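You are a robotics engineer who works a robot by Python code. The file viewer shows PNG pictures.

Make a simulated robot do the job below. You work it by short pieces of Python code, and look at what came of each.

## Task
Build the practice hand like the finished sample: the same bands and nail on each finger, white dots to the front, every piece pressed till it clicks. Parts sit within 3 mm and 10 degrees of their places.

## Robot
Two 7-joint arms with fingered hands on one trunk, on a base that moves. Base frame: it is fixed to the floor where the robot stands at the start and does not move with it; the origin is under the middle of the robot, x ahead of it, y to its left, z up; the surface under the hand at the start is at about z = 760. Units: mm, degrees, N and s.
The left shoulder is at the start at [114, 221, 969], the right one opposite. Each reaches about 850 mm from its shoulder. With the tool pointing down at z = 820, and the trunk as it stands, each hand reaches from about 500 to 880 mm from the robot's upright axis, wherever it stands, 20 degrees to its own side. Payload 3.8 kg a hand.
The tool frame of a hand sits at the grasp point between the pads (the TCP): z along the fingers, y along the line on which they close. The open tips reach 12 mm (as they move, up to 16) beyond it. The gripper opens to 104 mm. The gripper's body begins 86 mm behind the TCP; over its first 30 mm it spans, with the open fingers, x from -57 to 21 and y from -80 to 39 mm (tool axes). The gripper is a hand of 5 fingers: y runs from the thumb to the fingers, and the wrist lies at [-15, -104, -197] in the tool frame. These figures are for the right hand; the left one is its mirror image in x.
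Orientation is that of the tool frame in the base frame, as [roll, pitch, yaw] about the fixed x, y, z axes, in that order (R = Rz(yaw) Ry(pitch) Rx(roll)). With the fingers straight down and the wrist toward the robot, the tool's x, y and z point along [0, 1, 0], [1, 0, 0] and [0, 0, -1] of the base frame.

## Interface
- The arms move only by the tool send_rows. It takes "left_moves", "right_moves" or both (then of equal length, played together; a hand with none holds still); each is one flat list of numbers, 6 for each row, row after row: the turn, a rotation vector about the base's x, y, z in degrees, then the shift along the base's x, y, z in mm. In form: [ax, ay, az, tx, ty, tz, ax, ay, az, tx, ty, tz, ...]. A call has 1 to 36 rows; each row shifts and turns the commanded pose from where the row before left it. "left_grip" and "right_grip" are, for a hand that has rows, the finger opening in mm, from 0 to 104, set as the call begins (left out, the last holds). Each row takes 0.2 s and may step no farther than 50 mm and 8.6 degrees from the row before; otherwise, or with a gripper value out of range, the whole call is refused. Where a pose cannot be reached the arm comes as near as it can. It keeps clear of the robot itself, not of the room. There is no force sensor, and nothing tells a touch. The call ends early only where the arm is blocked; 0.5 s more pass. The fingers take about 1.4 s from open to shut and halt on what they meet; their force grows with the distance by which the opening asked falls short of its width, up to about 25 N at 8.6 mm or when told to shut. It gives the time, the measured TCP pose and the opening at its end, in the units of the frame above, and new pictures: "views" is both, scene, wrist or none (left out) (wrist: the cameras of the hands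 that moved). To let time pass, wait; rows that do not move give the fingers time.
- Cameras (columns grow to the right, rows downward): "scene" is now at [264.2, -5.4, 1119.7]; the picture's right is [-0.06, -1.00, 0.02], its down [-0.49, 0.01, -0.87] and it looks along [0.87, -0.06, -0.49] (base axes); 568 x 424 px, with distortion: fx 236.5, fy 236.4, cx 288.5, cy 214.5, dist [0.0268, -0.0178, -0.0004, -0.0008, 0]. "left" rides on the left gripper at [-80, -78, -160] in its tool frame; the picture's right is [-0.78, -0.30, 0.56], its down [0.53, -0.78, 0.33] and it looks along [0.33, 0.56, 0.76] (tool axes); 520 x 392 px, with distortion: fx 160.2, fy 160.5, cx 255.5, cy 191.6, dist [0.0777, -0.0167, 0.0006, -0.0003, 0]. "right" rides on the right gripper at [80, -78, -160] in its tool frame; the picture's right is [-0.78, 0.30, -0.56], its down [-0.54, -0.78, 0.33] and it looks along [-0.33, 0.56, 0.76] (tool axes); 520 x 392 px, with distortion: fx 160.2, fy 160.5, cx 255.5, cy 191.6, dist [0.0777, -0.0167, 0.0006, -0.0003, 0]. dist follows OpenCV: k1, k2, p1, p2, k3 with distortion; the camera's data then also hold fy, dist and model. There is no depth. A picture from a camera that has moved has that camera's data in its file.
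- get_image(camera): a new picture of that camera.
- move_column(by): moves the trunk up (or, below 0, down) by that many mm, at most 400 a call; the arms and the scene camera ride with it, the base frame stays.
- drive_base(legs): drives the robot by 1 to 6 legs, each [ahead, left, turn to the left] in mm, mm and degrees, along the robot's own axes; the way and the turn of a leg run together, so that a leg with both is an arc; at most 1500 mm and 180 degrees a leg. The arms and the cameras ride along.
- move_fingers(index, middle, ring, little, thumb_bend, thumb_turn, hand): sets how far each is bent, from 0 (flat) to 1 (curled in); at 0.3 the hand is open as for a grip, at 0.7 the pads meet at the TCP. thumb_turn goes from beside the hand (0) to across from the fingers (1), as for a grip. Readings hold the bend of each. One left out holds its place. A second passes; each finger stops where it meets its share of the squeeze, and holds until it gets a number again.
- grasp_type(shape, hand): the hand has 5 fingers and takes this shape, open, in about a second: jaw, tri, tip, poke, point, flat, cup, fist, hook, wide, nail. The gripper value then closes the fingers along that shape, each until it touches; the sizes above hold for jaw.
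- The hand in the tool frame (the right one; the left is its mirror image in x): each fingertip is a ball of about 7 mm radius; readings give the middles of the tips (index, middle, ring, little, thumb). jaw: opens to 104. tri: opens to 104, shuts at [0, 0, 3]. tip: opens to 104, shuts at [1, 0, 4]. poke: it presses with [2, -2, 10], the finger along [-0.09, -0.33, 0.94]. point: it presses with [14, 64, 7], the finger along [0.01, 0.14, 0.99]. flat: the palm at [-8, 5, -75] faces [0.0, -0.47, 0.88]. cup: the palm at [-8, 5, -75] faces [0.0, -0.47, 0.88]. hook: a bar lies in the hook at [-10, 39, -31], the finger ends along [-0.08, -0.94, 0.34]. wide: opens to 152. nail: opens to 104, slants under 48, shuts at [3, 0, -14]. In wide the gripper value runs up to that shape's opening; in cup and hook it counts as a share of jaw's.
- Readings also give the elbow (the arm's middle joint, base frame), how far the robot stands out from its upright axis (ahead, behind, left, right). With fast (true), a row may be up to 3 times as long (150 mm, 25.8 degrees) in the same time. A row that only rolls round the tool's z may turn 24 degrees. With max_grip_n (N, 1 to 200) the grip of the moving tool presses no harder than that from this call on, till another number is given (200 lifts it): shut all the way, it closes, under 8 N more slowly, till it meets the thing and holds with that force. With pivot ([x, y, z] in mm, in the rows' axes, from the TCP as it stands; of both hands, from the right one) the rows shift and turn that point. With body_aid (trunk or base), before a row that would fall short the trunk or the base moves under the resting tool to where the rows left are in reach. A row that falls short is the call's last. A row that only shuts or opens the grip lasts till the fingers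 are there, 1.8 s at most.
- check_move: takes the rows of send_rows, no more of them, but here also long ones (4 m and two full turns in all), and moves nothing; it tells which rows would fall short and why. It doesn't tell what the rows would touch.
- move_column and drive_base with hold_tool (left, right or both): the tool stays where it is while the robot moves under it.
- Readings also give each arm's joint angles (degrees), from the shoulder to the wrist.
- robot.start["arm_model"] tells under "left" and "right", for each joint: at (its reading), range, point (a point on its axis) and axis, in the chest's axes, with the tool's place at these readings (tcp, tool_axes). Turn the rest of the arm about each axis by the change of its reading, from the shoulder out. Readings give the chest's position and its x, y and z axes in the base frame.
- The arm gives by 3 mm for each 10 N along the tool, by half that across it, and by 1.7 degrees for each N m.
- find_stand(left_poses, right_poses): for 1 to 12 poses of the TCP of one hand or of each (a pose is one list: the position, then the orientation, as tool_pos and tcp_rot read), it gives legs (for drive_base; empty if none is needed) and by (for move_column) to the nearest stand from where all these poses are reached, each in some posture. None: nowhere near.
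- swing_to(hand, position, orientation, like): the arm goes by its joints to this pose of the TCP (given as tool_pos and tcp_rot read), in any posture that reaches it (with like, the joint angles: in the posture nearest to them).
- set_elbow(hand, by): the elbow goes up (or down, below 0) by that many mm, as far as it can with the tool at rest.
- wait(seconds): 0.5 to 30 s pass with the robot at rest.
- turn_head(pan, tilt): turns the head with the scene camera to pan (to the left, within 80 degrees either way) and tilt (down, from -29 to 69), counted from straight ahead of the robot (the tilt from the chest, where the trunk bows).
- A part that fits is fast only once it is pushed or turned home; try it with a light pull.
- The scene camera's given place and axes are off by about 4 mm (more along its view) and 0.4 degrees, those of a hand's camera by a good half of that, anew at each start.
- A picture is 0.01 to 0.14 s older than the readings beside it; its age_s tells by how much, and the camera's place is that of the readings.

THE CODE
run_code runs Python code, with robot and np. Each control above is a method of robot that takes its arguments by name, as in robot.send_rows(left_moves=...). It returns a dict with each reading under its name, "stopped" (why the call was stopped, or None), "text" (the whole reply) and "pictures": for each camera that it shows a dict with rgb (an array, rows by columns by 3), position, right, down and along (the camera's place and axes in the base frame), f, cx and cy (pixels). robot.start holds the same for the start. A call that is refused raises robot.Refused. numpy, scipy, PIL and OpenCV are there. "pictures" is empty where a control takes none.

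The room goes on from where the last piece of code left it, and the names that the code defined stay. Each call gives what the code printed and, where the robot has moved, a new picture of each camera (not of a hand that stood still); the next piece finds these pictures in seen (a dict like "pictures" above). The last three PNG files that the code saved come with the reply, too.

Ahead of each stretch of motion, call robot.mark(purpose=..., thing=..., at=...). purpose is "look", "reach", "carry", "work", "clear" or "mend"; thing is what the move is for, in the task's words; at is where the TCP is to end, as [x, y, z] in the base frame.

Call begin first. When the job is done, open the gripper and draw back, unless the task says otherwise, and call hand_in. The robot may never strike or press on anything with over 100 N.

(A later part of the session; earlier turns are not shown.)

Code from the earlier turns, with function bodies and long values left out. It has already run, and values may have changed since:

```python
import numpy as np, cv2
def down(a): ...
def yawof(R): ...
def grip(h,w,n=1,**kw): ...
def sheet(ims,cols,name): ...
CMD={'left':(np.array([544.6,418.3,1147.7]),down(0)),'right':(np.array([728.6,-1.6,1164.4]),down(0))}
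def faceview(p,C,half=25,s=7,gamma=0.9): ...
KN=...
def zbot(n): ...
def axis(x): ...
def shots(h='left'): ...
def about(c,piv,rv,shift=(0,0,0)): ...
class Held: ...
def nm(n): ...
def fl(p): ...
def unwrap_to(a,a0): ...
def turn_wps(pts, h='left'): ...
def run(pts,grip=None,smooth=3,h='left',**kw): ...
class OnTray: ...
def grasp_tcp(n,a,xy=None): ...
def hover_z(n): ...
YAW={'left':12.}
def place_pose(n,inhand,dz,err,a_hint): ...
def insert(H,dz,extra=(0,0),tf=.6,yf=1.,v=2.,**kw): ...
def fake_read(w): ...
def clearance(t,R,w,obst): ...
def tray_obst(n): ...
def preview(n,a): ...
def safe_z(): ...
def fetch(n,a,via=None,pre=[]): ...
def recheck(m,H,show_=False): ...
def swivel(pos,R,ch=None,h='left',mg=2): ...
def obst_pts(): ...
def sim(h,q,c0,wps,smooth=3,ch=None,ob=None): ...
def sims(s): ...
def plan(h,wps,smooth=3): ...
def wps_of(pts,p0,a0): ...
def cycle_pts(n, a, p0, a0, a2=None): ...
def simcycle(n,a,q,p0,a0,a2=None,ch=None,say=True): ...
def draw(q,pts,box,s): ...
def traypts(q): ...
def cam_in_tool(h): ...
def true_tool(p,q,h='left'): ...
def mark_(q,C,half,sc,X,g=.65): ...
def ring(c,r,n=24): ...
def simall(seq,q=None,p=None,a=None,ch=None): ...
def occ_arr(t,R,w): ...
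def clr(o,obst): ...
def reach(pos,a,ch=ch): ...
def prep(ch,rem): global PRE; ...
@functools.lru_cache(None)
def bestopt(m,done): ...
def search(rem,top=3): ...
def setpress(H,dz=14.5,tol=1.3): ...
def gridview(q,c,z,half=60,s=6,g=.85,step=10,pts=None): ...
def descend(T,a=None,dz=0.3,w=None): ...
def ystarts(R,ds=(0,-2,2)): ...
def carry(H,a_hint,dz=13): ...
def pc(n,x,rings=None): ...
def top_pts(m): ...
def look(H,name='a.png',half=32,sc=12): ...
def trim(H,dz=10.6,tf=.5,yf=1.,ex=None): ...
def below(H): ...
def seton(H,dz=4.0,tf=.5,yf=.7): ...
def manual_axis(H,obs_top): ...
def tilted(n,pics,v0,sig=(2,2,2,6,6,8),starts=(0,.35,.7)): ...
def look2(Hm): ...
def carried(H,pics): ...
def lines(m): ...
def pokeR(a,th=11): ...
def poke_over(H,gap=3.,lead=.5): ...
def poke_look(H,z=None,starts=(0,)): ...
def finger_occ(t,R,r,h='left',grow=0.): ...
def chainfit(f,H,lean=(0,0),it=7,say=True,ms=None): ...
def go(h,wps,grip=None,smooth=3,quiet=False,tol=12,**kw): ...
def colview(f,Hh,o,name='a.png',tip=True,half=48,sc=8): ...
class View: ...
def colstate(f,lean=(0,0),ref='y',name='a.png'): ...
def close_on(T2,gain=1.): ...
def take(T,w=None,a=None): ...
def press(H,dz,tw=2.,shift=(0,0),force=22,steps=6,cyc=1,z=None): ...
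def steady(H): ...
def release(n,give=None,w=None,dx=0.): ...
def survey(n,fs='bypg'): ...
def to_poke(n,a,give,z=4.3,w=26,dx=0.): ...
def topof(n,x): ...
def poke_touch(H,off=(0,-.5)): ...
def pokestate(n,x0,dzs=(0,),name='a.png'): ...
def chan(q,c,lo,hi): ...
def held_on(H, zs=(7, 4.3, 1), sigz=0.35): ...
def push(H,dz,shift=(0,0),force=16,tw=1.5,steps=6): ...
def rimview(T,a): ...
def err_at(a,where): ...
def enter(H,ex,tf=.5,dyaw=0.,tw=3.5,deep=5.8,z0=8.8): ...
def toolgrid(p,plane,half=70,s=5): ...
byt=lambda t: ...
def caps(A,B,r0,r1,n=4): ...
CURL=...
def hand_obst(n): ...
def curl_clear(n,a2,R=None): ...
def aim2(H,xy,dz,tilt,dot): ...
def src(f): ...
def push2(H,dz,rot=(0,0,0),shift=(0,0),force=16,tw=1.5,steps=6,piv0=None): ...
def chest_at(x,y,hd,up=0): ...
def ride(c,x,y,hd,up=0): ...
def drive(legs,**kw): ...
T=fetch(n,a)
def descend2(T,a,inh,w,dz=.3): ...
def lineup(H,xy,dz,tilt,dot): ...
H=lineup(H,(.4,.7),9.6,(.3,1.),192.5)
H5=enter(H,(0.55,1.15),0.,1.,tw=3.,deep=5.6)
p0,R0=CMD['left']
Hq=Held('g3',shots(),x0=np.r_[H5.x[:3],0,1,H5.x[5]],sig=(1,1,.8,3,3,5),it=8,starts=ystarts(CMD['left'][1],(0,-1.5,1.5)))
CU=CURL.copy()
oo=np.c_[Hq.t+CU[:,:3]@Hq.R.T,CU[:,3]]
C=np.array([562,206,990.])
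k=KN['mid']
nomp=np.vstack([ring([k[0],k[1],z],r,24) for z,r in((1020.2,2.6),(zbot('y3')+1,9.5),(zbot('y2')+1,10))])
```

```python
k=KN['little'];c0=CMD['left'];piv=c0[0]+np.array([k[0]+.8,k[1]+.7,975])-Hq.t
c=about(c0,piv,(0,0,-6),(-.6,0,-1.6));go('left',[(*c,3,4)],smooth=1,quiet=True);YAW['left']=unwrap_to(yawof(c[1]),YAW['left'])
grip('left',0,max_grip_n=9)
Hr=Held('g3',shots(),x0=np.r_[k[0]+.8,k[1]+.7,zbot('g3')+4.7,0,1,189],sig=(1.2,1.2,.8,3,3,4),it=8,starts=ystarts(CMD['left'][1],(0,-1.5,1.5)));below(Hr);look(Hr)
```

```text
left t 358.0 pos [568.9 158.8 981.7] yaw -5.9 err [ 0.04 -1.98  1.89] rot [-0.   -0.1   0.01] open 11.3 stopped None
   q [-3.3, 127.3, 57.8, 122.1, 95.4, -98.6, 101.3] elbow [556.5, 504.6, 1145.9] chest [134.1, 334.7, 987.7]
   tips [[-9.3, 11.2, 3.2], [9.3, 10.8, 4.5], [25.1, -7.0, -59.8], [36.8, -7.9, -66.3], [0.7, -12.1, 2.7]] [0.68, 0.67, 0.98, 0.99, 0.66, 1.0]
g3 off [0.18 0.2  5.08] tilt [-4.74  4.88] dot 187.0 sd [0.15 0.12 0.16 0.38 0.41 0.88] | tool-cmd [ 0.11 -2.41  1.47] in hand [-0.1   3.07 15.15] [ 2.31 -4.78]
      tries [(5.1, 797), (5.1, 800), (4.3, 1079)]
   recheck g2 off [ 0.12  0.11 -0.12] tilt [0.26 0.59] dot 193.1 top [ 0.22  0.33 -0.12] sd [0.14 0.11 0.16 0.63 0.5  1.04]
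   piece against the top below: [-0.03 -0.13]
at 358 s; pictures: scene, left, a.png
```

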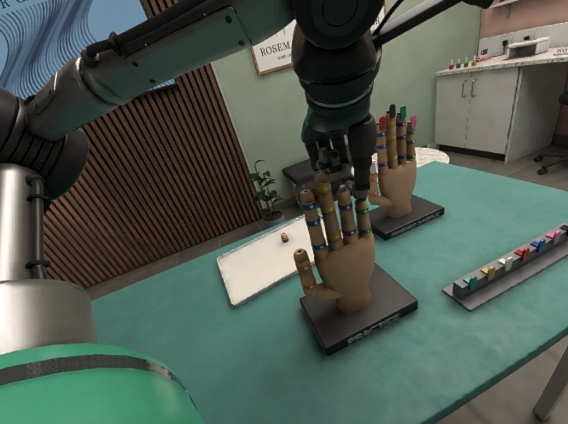

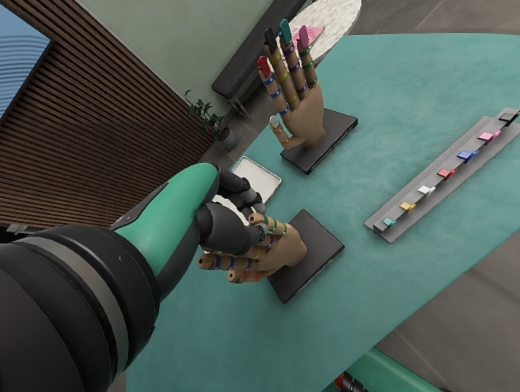

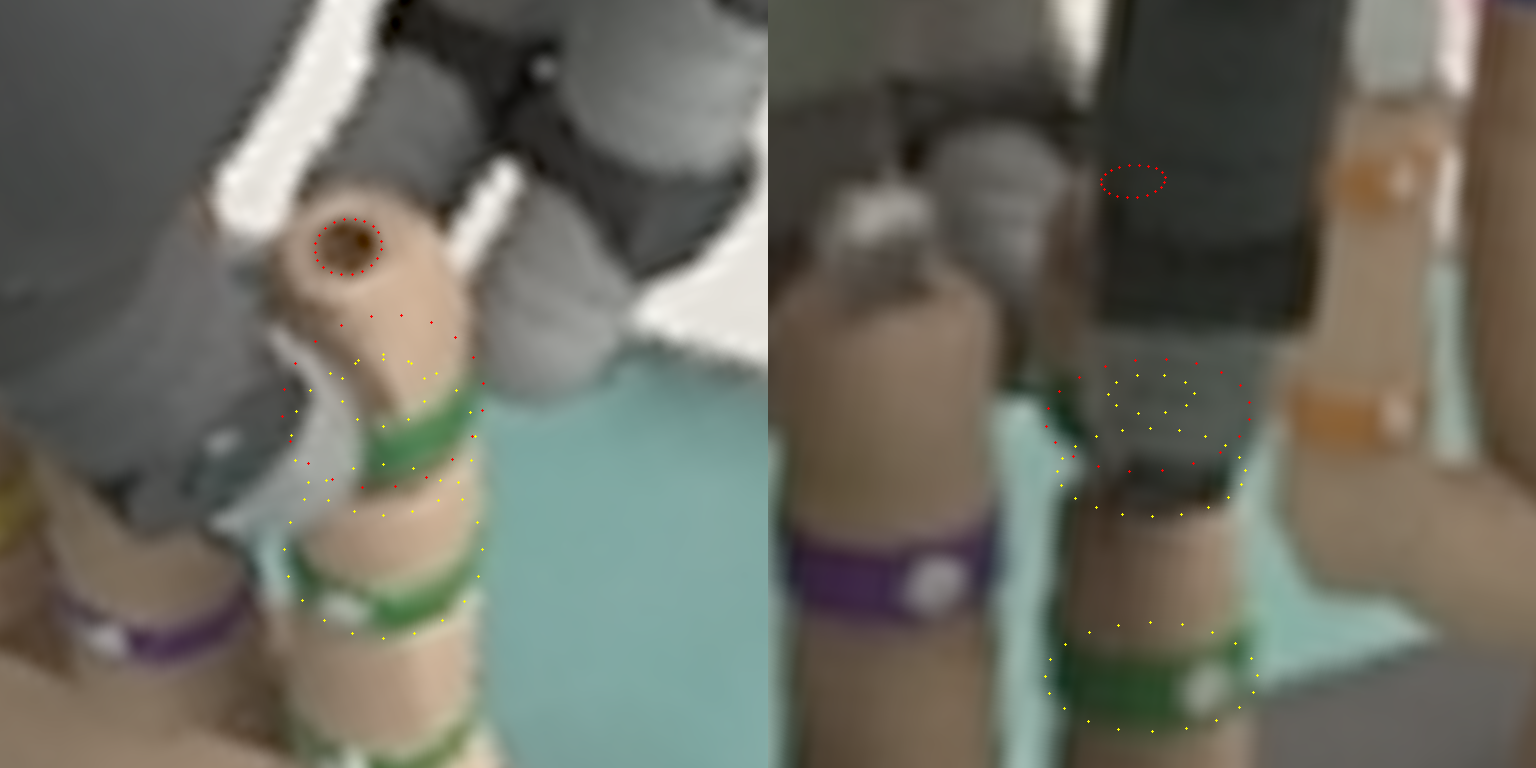

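```python
def right_up(H,tilt=(0,0),dyaw=0,dz=0,shift=(0,0),force=12,gain=1.):
    c0=CMD['left'];piv=c0[0]+H.x[:3]+axis(H.x)*1.5-H.t;e=(H.x[3:5]-np.array(tilt))*gain
    c=about(c0,piv,(e[1],-e[0],dyaw),(shift[0],shift[1],-dz));w=[(*c,2.5,2.2)];assert plan('left',w,1)
    go('left',w,smooth=1,max_grip_n=force);YAW['left']=unwrap_to(yawof(c[1]),YAW['left'])
    Hn=Held(H.n,shots(),prev=H,sig=(1.5,1.5,.6,3,3,3),it=8,starts=ystarts(c[1],(0,-1.5,1.5)));below(Hn);return Hn
H6=right_up(Hr,(0,.5),4.,1.2,(.2,0));look(H6)
```

```text
4 rows: every row is in reach | model: arm clearance 128, ik err 0.1, lowest elbow 1145, margin 14, max step 2, q end [  -6.  131.   57.  116.  101. -101.  101.] elbow [ 557.  490. 1153.]
left t 359.2 pos [571.7 158.1 982.2] yaw -1.9 err [ 1.52 -1.46  3.37] rot [ 0.17  0.17 -0.21] open 10.6 stopped None
   q [-6.6, 130.4, 58.7, 115.6, 100.2, -102.0, 100.2] elbow [560.5, 487.6, 1151.5] chest [134.7, 334.5, 988.2]
   tips [[-7.9, 9.9, 3.1], [9.3, 10.8, 4.5], [25.1, -4.8, -65.2], [37.0, -4.5, -71.1], [0.8, -12.0, 1.8]] [0.69, 0.67, 1.0, 1.0, 0.66, 1.0]
g3 off [0.5  0.51 5.47] tilt [-2.23  4.95] dot 191.2 sd [0.27 0.16 0.2  0.65 0.54 1.36] | tool-cmd [ 0.38 -1.68  2.15] in hand [-0.59  3.05 14.21] [ 6.8  -7.24]
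      tries [(5.4, 600), (5.5, 601), (5.4, 605)]
   recheck g2 off [-0.1   0.45  0.66] tilt [ 0.8  -0.73] dot 194.2 top [0.19 0.18 0.65] sd [0.15 0.11 0.14 0.59 0.51 0.99]
   piece against the top below: [0.31 0.33]
at 359 s; pictures: scene, left, a.png
```

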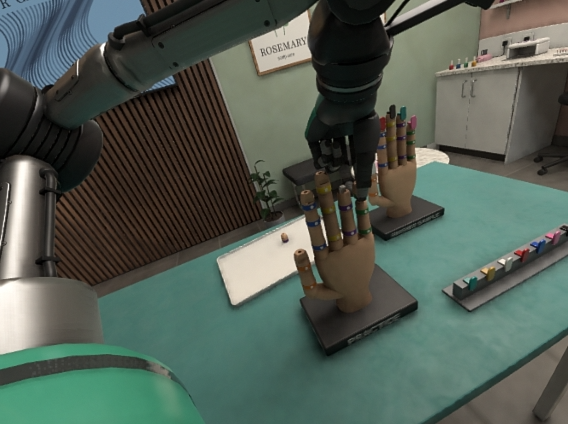

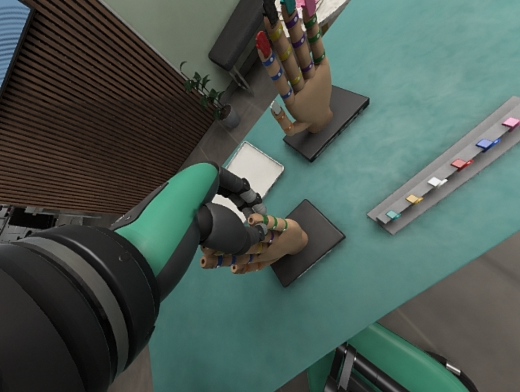

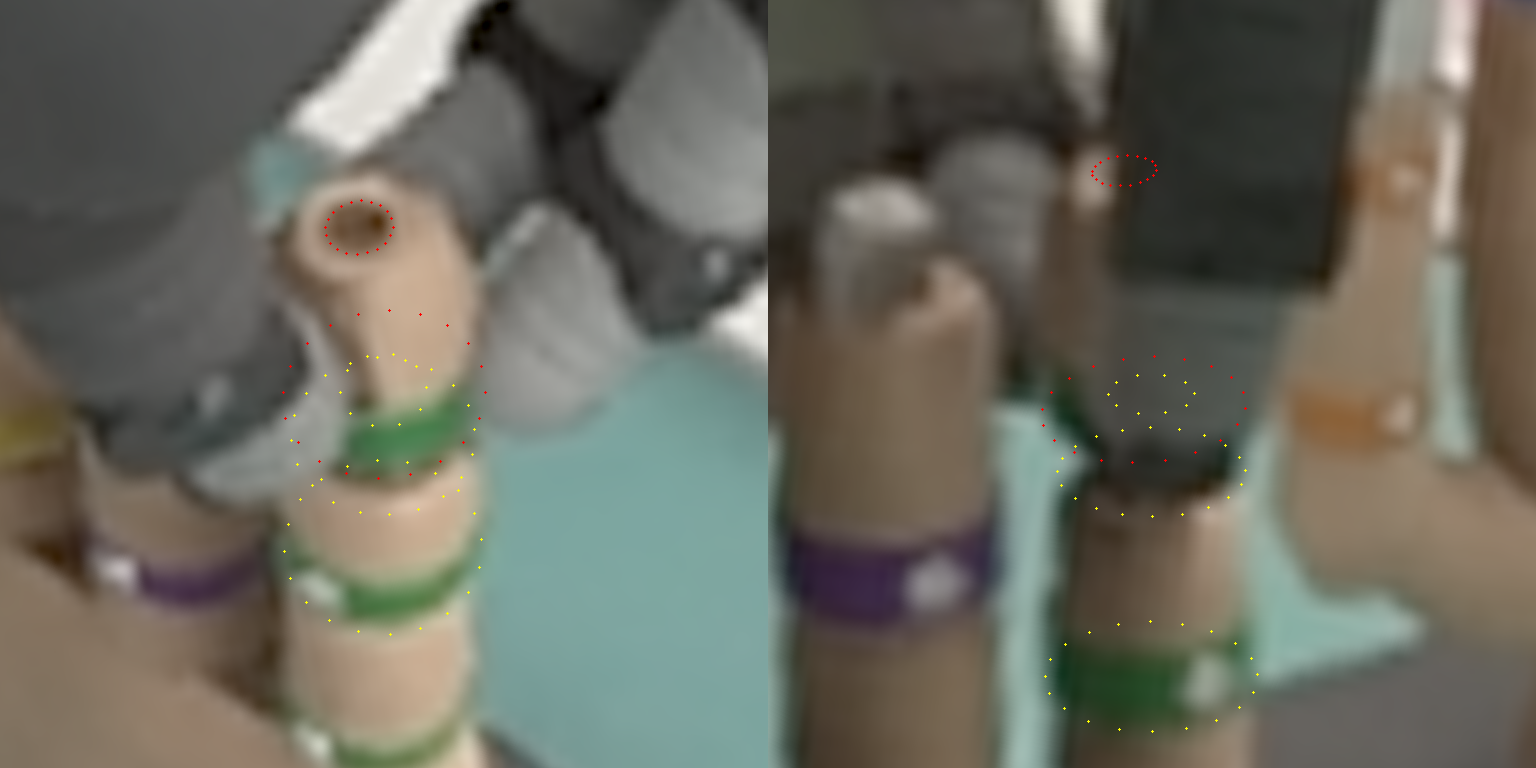

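```python
H7=push2(H6,4.,shift=(0.2,-1.3),force=16,tw=2.);print(steady(H7));look(H7)
```

```text
left t 360.7 pos [571.1 156.2 979. ] yaw -2.1 err [ 0.72 -2.06  4.17] rot [-0.24 -0.01 -0.31] open 10.5 stopped None
   q [-6.7, 130.6, 58.3, 115.9, 99.9, -101.4, 100.7] elbow [560.5, 487.6, 1151.5] chest [134.3, 334.9, 988.3]
   tips [[-8.9, 10.1, 2.9], [8.0, 9.5, 3.7], [25.3, -3.9, -65.4], [37.0, -4.5, -71.1], [-0.3, -11.5, 1.7]] [0.69, 0.69, 1.0, 1.0, 0.66, 1.0]
g3 off [ 1.86 -1.56  3.85] tilt [-4.42  2.21] dot 191.2 sd [0.26 0.2  0.18 0.67 0.58 1.52] | tool-cmd [ 0.31 -2.14  3.64] in hand [-0.8   4.15 13.22] [ 3.87 -9.11]
      tries [(3.8, 575), (3.8, 576), (3.8, 574)]
   recheck g2 off [ 1.07 -0.    0.44] tilt [-2.95 -1.59] dot 196.3 top [-0.01 -0.59  0.41] sd [0.16 0.11 0.17 0.75 0.56 1.13]
   piece against the top below: [ 1.87 -0.98]
True
at 361 s; pictures: scene, a.png
```

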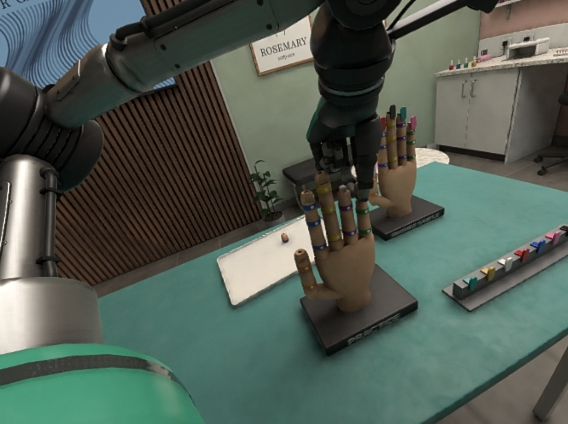

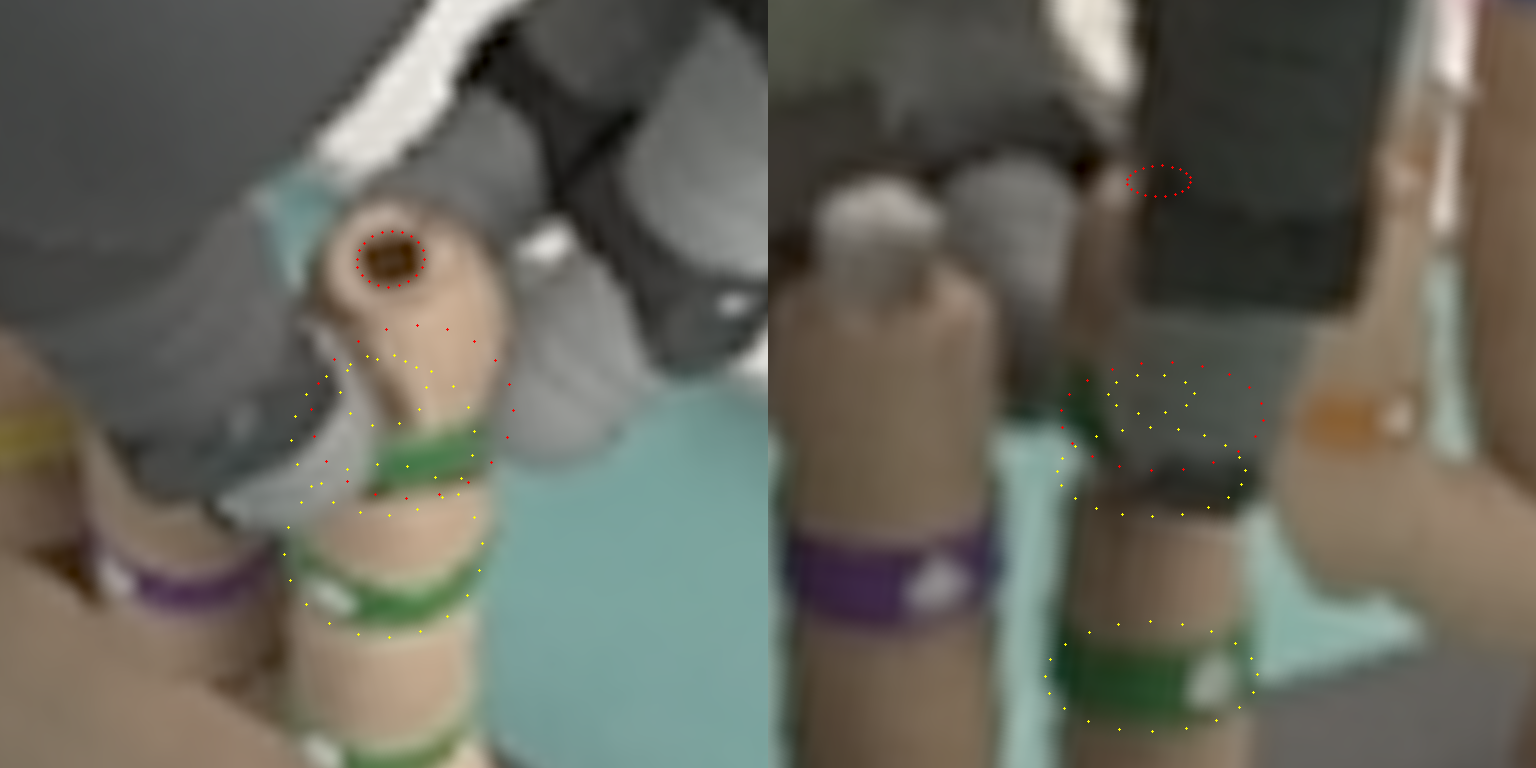

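```python
H8=push2(H7,5.5,shift=(0.0,.8),force=20,tw=1.5);print(steady(H8));look(H8)
```

```text
left t 362.1 pos [571.5 156.8 975.1] yaw -2.1 err [ 1.12 -2.26  5.77] rot [-0.04 -0.02 -0.31] open 9.2 stopped None
   q [-6.7, 130.5, 57.9, 116.4, 99.7, -101.0, 100.9] elbow [560.5, 487.6, 1151.5] chest [134.3, 334.8, 988.2]
   tips [[-7.8, 8.6, 3.0], [10.0, 9.1, 2.5], [25.3, -3.9, -65.4], [37.0, -4.5, -71.1], [-0.3, -11.5, 1.7]] [0.7, 0.7, 1.0, 1.0, 0.66, 1.0]
g3 off [2.47 0.48 0.15] tilt [-0.7  -0.06] dot 190.7 sd [0.24 0.25 0.28 0.68 0.62 1.09] | tool-cmd [ 1.09 -1.58  3.94] in hand [-0.08  3.82 11.76] [ 1.78 -5.28]
      tries [(0.4, 462), (0.5, 692), (0.1, 459)]
   recheck g2 off [0.6  0.18 1.01] tilt [-3.15  0.98] dot 194.4 top [-0.56  0.54  0.97] sd [0.16 0.13 0.18 0.84 0.61 1.26]
   piece against the top below: [ 3.03 -0.06]
True
at 362 s; pictures: scene, left, a.png
```

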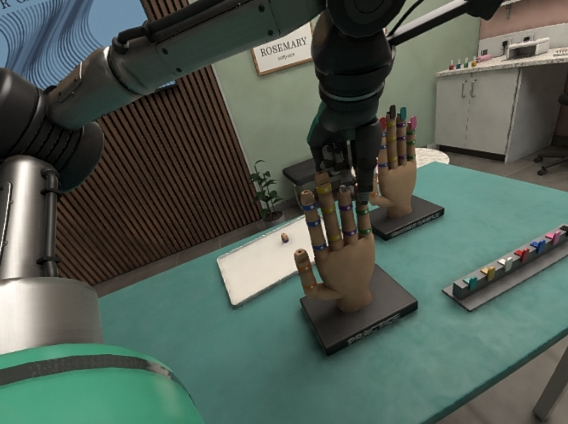

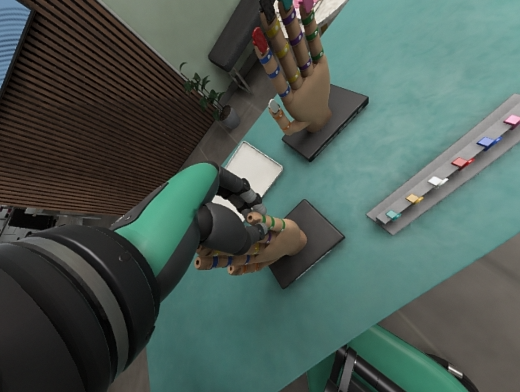

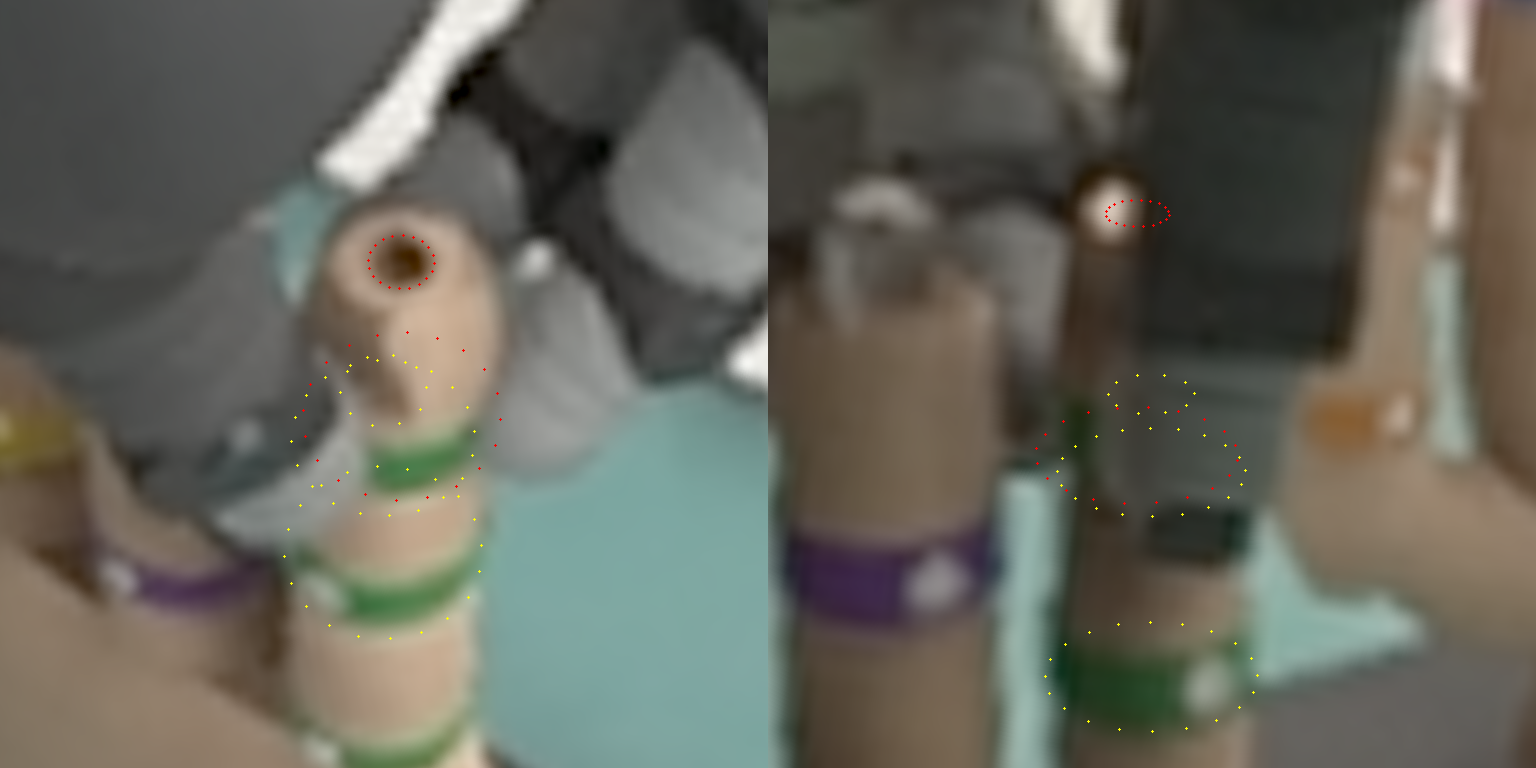

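```python
k=KN['little'];C=np.r_[k[:2],zbot('g3')+6]
sheet([faceview(Hh.Q[1],C,22,12) for Hh in (H6,H7,H8)]+[faceview(Hh.Q[0],C,22,12) for Hh in (H6,H7,H8)],3,'a.png')
```

```text
at 362 s; pictures: a.png
```

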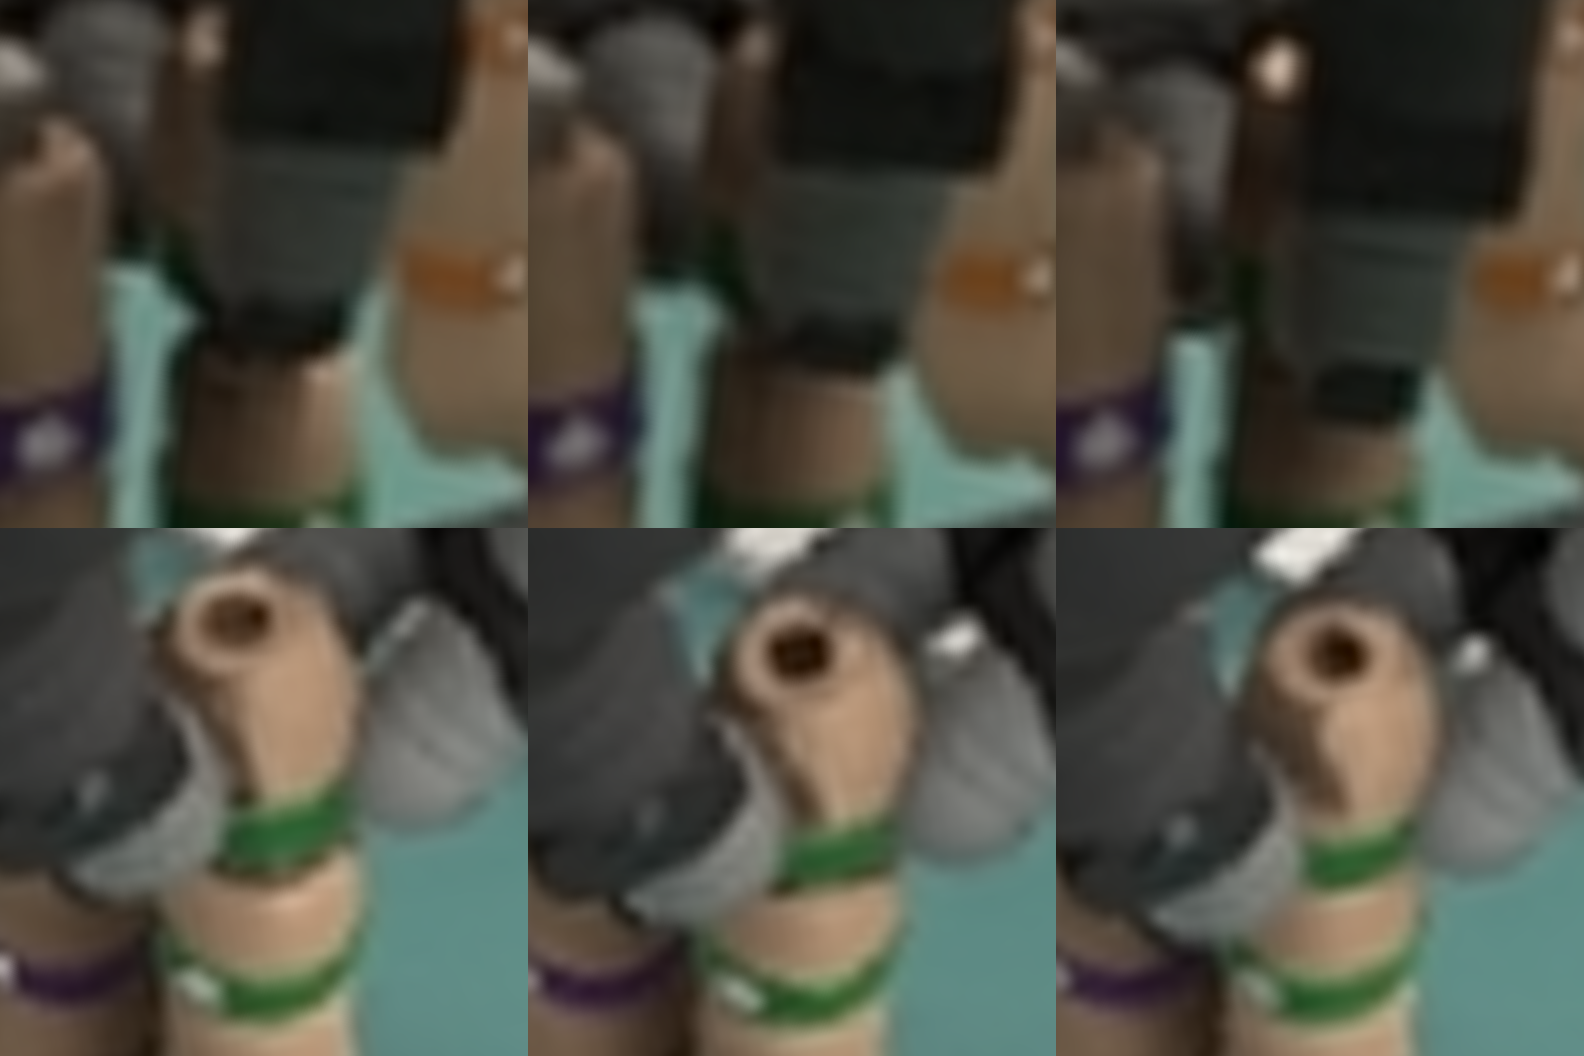

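```python
H9=push2(H8,2.6,shift=(-0.5,.2),force=22,tw=1.,steps=4);print(steady(H9))
sheet([faceview(Hh.Q[1],C,22,12) for Hh in (H8,H9)]+[faceview(Hh.Q[0],C,22,12) for Hh in (H8,H9)],2,'a.png')
```

```text
left t 363.1 pos [570.1 158.  973.4] yaw -2.0 err [ 0.22 -1.26  6.67] rot [-0.35 -0.21 -0.22] open 9.3 stopped None
   q [-6.7, 130.3, 57.6, 116.9, 99.4, -100.7, 101.3] elbow [560.2, 487.9, 1151.8] chest [133.9, 334.9, 988.6]
   tips [[-7.7, 9.4, 2.7], [9.1, 8.6, 1.4], [25.3, -3.9, -65.4], [37.0, -4.5, -71.1], [-0.3, -11.5, 1.7]] [0.69, 0.7, 1.0, 1.0, 0.66, 1.0]
g3 off [ 1.56  0.6  -0.69] tilt [-1.07 -2.9 ] dot 189.0 sd [0.22 0.17 0.2  0.57 0.5  1.21] | tool-cmd [ 0.76 -1.72  5.31] in hand [ 0.    3.65 11.41] [-1.19 -5.32]
      tries [(-0.7, 496), (-0.7, 493), (-0.7, 496)]
   recheck g2 off [0.07 0.29 0.5 ] tilt [-1.44 -0.44] dot 193.2 top [-0.45  0.13  0.49] sd [0.13 0.11 0.15 0.76 0.61 1.06]
   piece against the top below: [2.01 0.47]
True
at 363 s; pictures: scene, a.png
```

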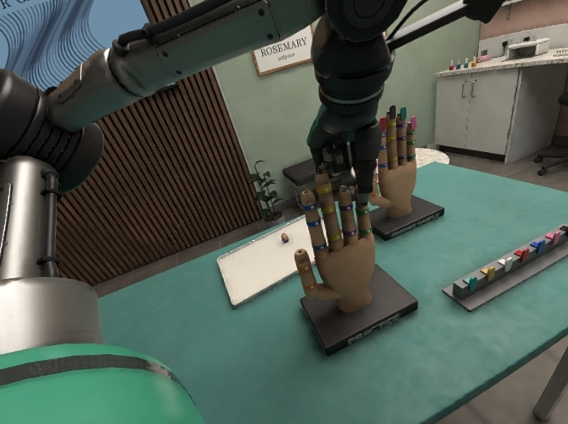

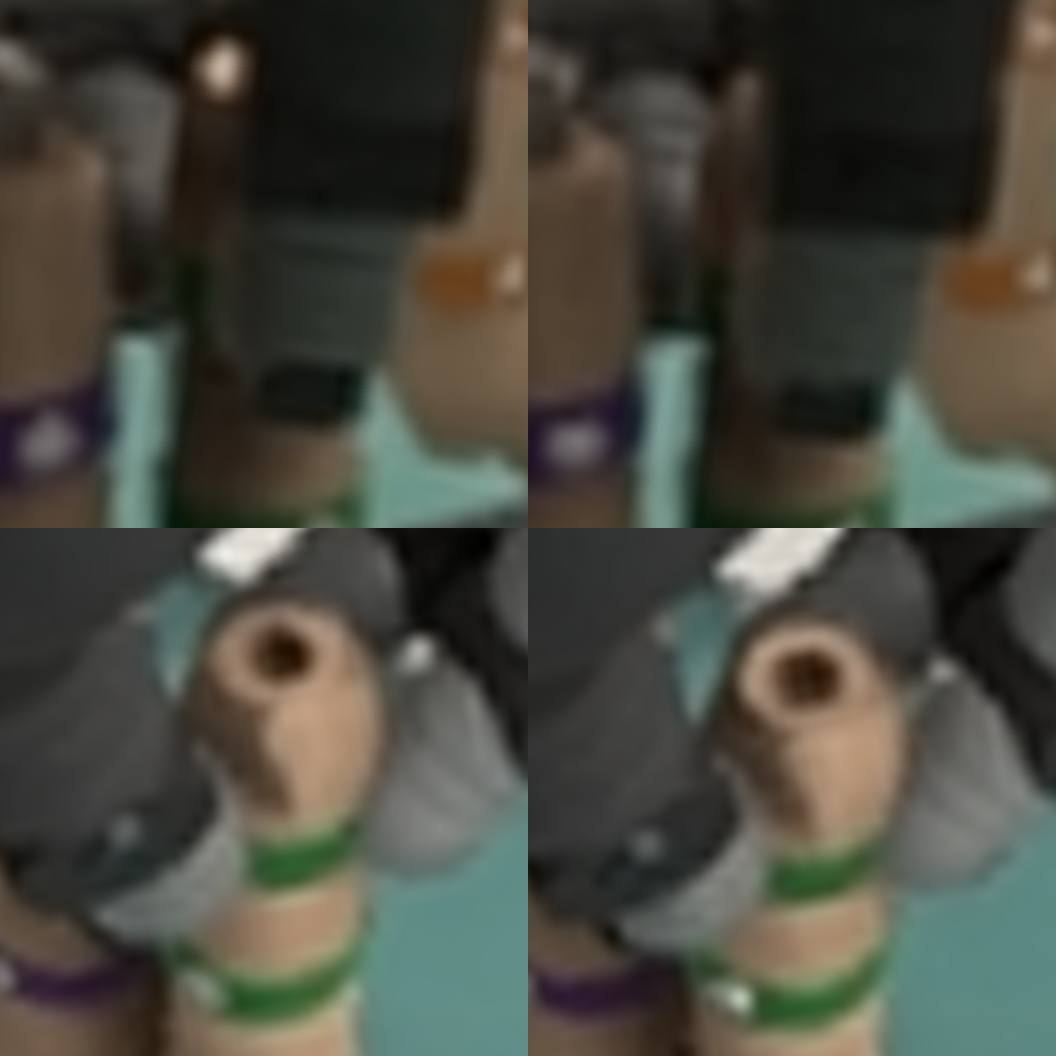

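```python
oo=np.c_[H9.t+CURL[:,:3]@H9.R.T,CURL[:,3]];print(sorted((round(clr(oo,[b]),1),b[0]) for b in hand_obst('g3'))[:3])
V=release('g3',give=6.5,w=21)
```

```text
[(5.4, 'y3'), (5.6, 'mid top'), (6.7, 'y3')]
8 rows: every row is in reach | model: arm clearance 124, ik err 0.2, lowest elbow 1150, margin 8, max step 2, q end [  -1.  134.   62.  108.  101. -107.   96.] elbow [ 537.  489. 1175.]
   tool-cmd [-0.53 -2.63 -0.26]
    b1 foot [-0.68 -0.01 -0.06] tilt [-1.32  0.04] dot 190.4 top [-1.6   0.02 -0.07] cost 1.16
    b2 foot [-0.06 -0.17 -0.37] tilt [-0.03  0.37] dot 195.4 top [-0.07 -0.01 -0.37] cost 1.24
    b3 foot [ 1.43 -0.21 -1.09] tilt [-2.02  0.88] dot 192.3 top [ 0.58  0.16 -1.11] cost 0.63
    y1 foot [-0.72 -0.01 -0.1 ] tilt [1.08 0.48] dot 196.6 top [ 0.12  0.36 -0.11] cost 0.88
    y2 foot [ 1.39  0.48 -0.34] tilt [ 1.51 -1.68] dot 192.1 top [ 2.15 -0.38 -0.36] cost 0.62
    y3 foot [ 1.7  -0.28 -0.04] tilt [0.13 1.89] dot 184.3 top [ 1.76  0.59 -0.05] cost 0.40
    p1 foot [-0.76  0.26  0.26] tilt [-0.04 -0.21] dot 189.1 top [-0.8   0.11  0.26] cost 0.59
    p2 foot [-0.09 -0.23 -0.52] tilt [-0.15 -0.35] dot 186.8 top [-0.16 -0.4  -0.52] cost 0.70
    g1 foot [-0.24  0.08 -0.01] tilt [-0.4   0.66] dot 195.4 top [-0.47  0.46 -0.01] cost 0.61
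    g2 foot [-0.37  0.03 -0.05] tilt [-0.1   0.76] dot 193.7 top [-0.41  0.31 -0.06] cost 1.07
    g3 foot [ 0.64  0.02 -0.33] tilt [-1.49 -3.03] dot 199.1 top [ 0.06 -1.17 -0.36] cost 0.88
at 366 s; pictures: scene, left, a.png
```

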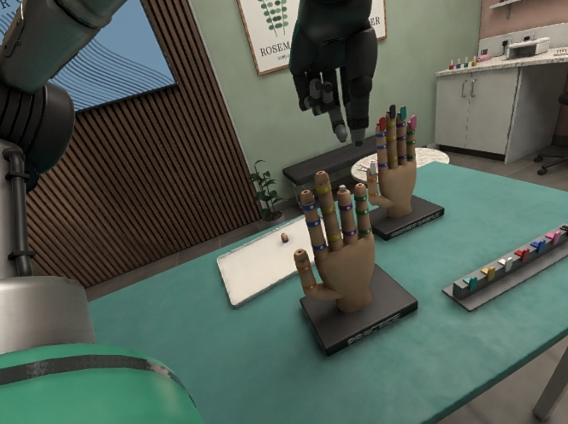

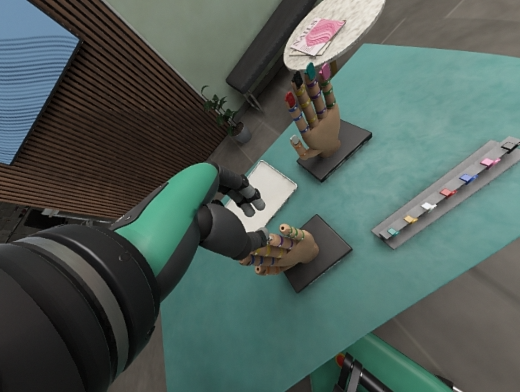

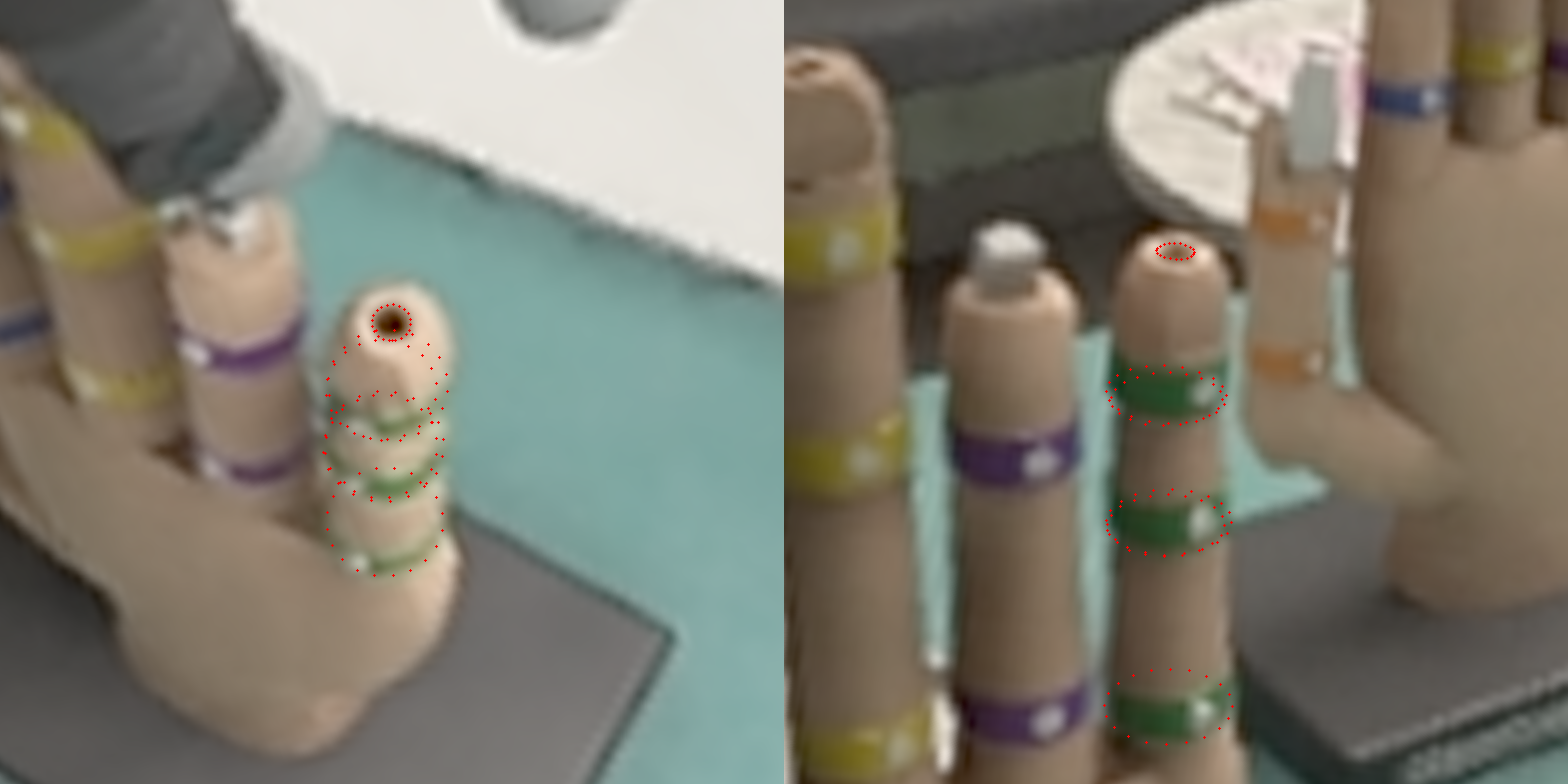

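```python
def regrip_pose(V,m,x,a,inh=(.4,2.4),hz=15.2):
    R=down(a);tn=x[:3]+axis(x)*(hz-4)-R@np.array([inh[0],inh[1],4.]);return V.cmd[0]+tn-V.t
xg=V.o['g']['g3'].copy();xg[:2]=np.array(KN['little'][:2])+[0,-.1];xg[2]=zbot('g3');xg[3:5]=[0,-1.5]
a=-2.;c=regrip_pose(V,'g3',xg,a);print(c,CMD['left'][0])
robot.mark(purpose="mend",thing="turn the "+nm('g3')+" dot to the front",at=fl(c))
run([(c+[0,0,24],a,22),(c,a,9)],smooth=2,grip=22)
Hq=Held('g3',shots(),x0=np.r_[xg[:5],198],sig=(1,1,.5,2,2,5),it=8);look(Hq)
```

```text
[570.   159.12 976.53] [ 569.88  159.26 1058.24]
7 rows: every row is in reach | model: arm clearance 128, ik err 0.2, lowest elbow 1153, margin 8, max step 3, q end [  -5.  130.   57.  120.   96. -101.  104.] elbow [ 556.  494. 1153.]
left t 368.3 pos [571.3 157.5 975.7] yaw -1.9 err [ 1.3  -1.62 -0.83] rot [0.51 0.28 0.1 ] open 22.8 stopped None
   q [-5.2, 130.5, 57.6, 119.7, 96.7, -101.0, 103.9] elbow [554.0, 489.1, 1155.8] chest [133.4, 333.9, 987.9]
   tips [[-9.0, 17.5, 4.3], [9.6, 17.8, 3.7], [24.8, -6.8, -55.3], [35.6, -7.7, -61.4], [1.4, -18.6, 3.3]] [0.62, 0.62, 0.95, 0.96, 0.61, 1.0]
g3 off [0.34 0.4  0.68] tilt [-1.81 -4.58] dot 192.7 sd [0.12 0.13 0.18 0.34 0.34 1.06] | tool-cmd [ 0.53 -1.74 -1.44] in hand [ 0.17  1.7  13.33] [-4.19 -1.75]
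at 368 s; pictures: scene, left, a.png
```

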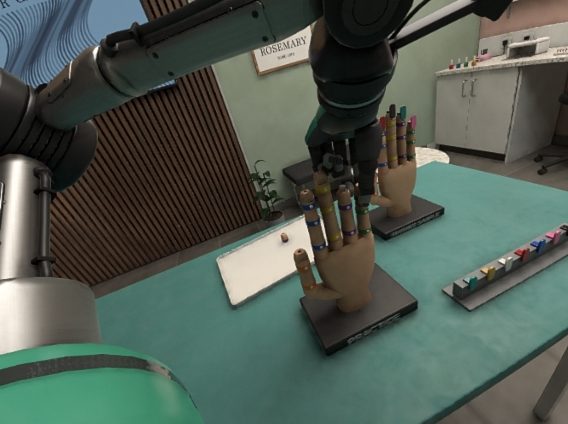

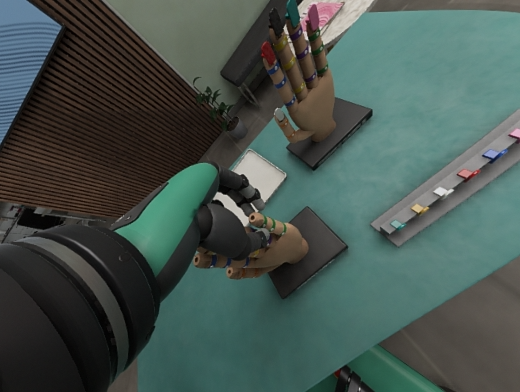

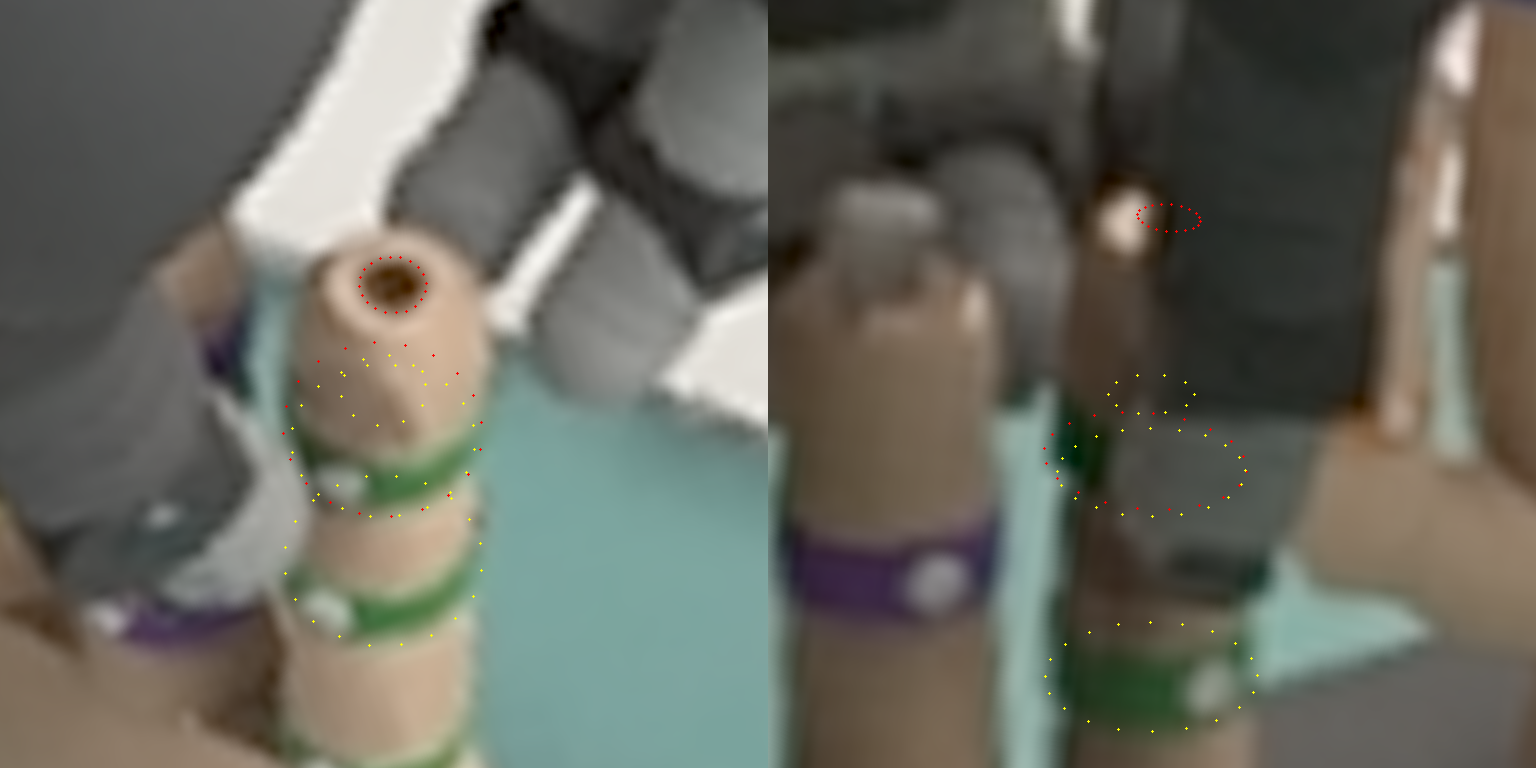

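```python
grip('left',0,max_grip_n=10)
c0=CMD['left'];piv=c0[0]+np.r_[np.array(KN['little'][:2]),970]-Hq.t
c=about(c0,piv,(0,0,-7),(0,.6,0));go('left',[(*c,3,2.5)],smooth=1);YAW['left']=unwrap_to(yawof(c[1]),YAW['left'])
p0,R0=CMD['left'];robot.mark(purpose="clear",thing=nm('g3'),at=fl([p0[0],p0[1],1058]))
go('left',[(p0+[0,0,.6],R0,.3)],grip=22,smooth=1)
Hq=Held('g3',shots(),x0=np.r_[xg[:5],193],sig=(1,1,.5,2,2,5),it=8);look(Hq)
```

```text
left t 369.8 pos [571.4 157.9 975.4] yaw -2.0 err [ 1.4  -1.22 -1.13] rot [0.51 0.28 0.  ] open 10.2 stopped None
   q [-5.2, 130.4, 57.6, 119.7, 96.6, -100.9, 103.9] elbow [554.2, 489.3, 1150.4] chest [133.6, 334.0, 987.9]
   tips [[-8.4, 9.6, 4.0], [8.1, 10.1, 3.8], [25.3, -7.6, -60.7], [34.6, -8.0, -66.5], [-0.2, -14.4, 3.2]] [0.68, 0.68, 0.98, 0.99, 0.65, 1.0]
left t 371.0 pos [571.2 158.  975.6] yaw -9.1 err [ 1.17 -1.88 -0.93] rot [ 0.21  0.07 -0.1 ] open 9.6 stopped None
   q [-4.4, 127.2, 57.9, 121.9, 94.8, -98.0, 97.5] elbow [559.6, 504.6, 1144.4] chest [133.6, 333.9, 987.9]
   tips [[-8.4, 9.6, 4.0], [8.7, 8.8, 3.6], [26.2, -5.1, -64.7], [38.1, -6.4, -71.1], [-1.0, -12.5, 1.8]] [0.68, 0.69, 1.0, 1.0, 0.65, 1.0]
left t 372.7 pos [571.7 158.6 977.7] yaw -9.0 err [ 1.67 -1.28  0.57] rot [0.21 0.07 0.  ] open 23.1 stopped None
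   q [-4.3, 127.3, 58.0, 121.6, 95.1, -98.2, 97.4] elbow [559.6, 504.6, 1144.4] chest [133.5, 334.0, 987.9]
   tips [[-8.5, 18.0, 3.7], [9.7, 18.2, 4.0], [25.4, -7.4, -57.4], [37.4, -7.7, -63.1], [0.3, -19.0, 2.9]] [0.61, 0.62, 0.96, 0.97, 0.61, 1.0]
g3 off [ 1.76  1.09 -0.44] tilt [-2.17 -4.07] dot 190.0 sd [0.15 0.13 0.25 0.41 0.34 1.19] | tool-cmd [ 0.8  -1.63 -0.25] in hand [ 0.42  2.81 16.24] [-4.15 -1.65]
at 373 s; pictures: scene, left, a.png
```

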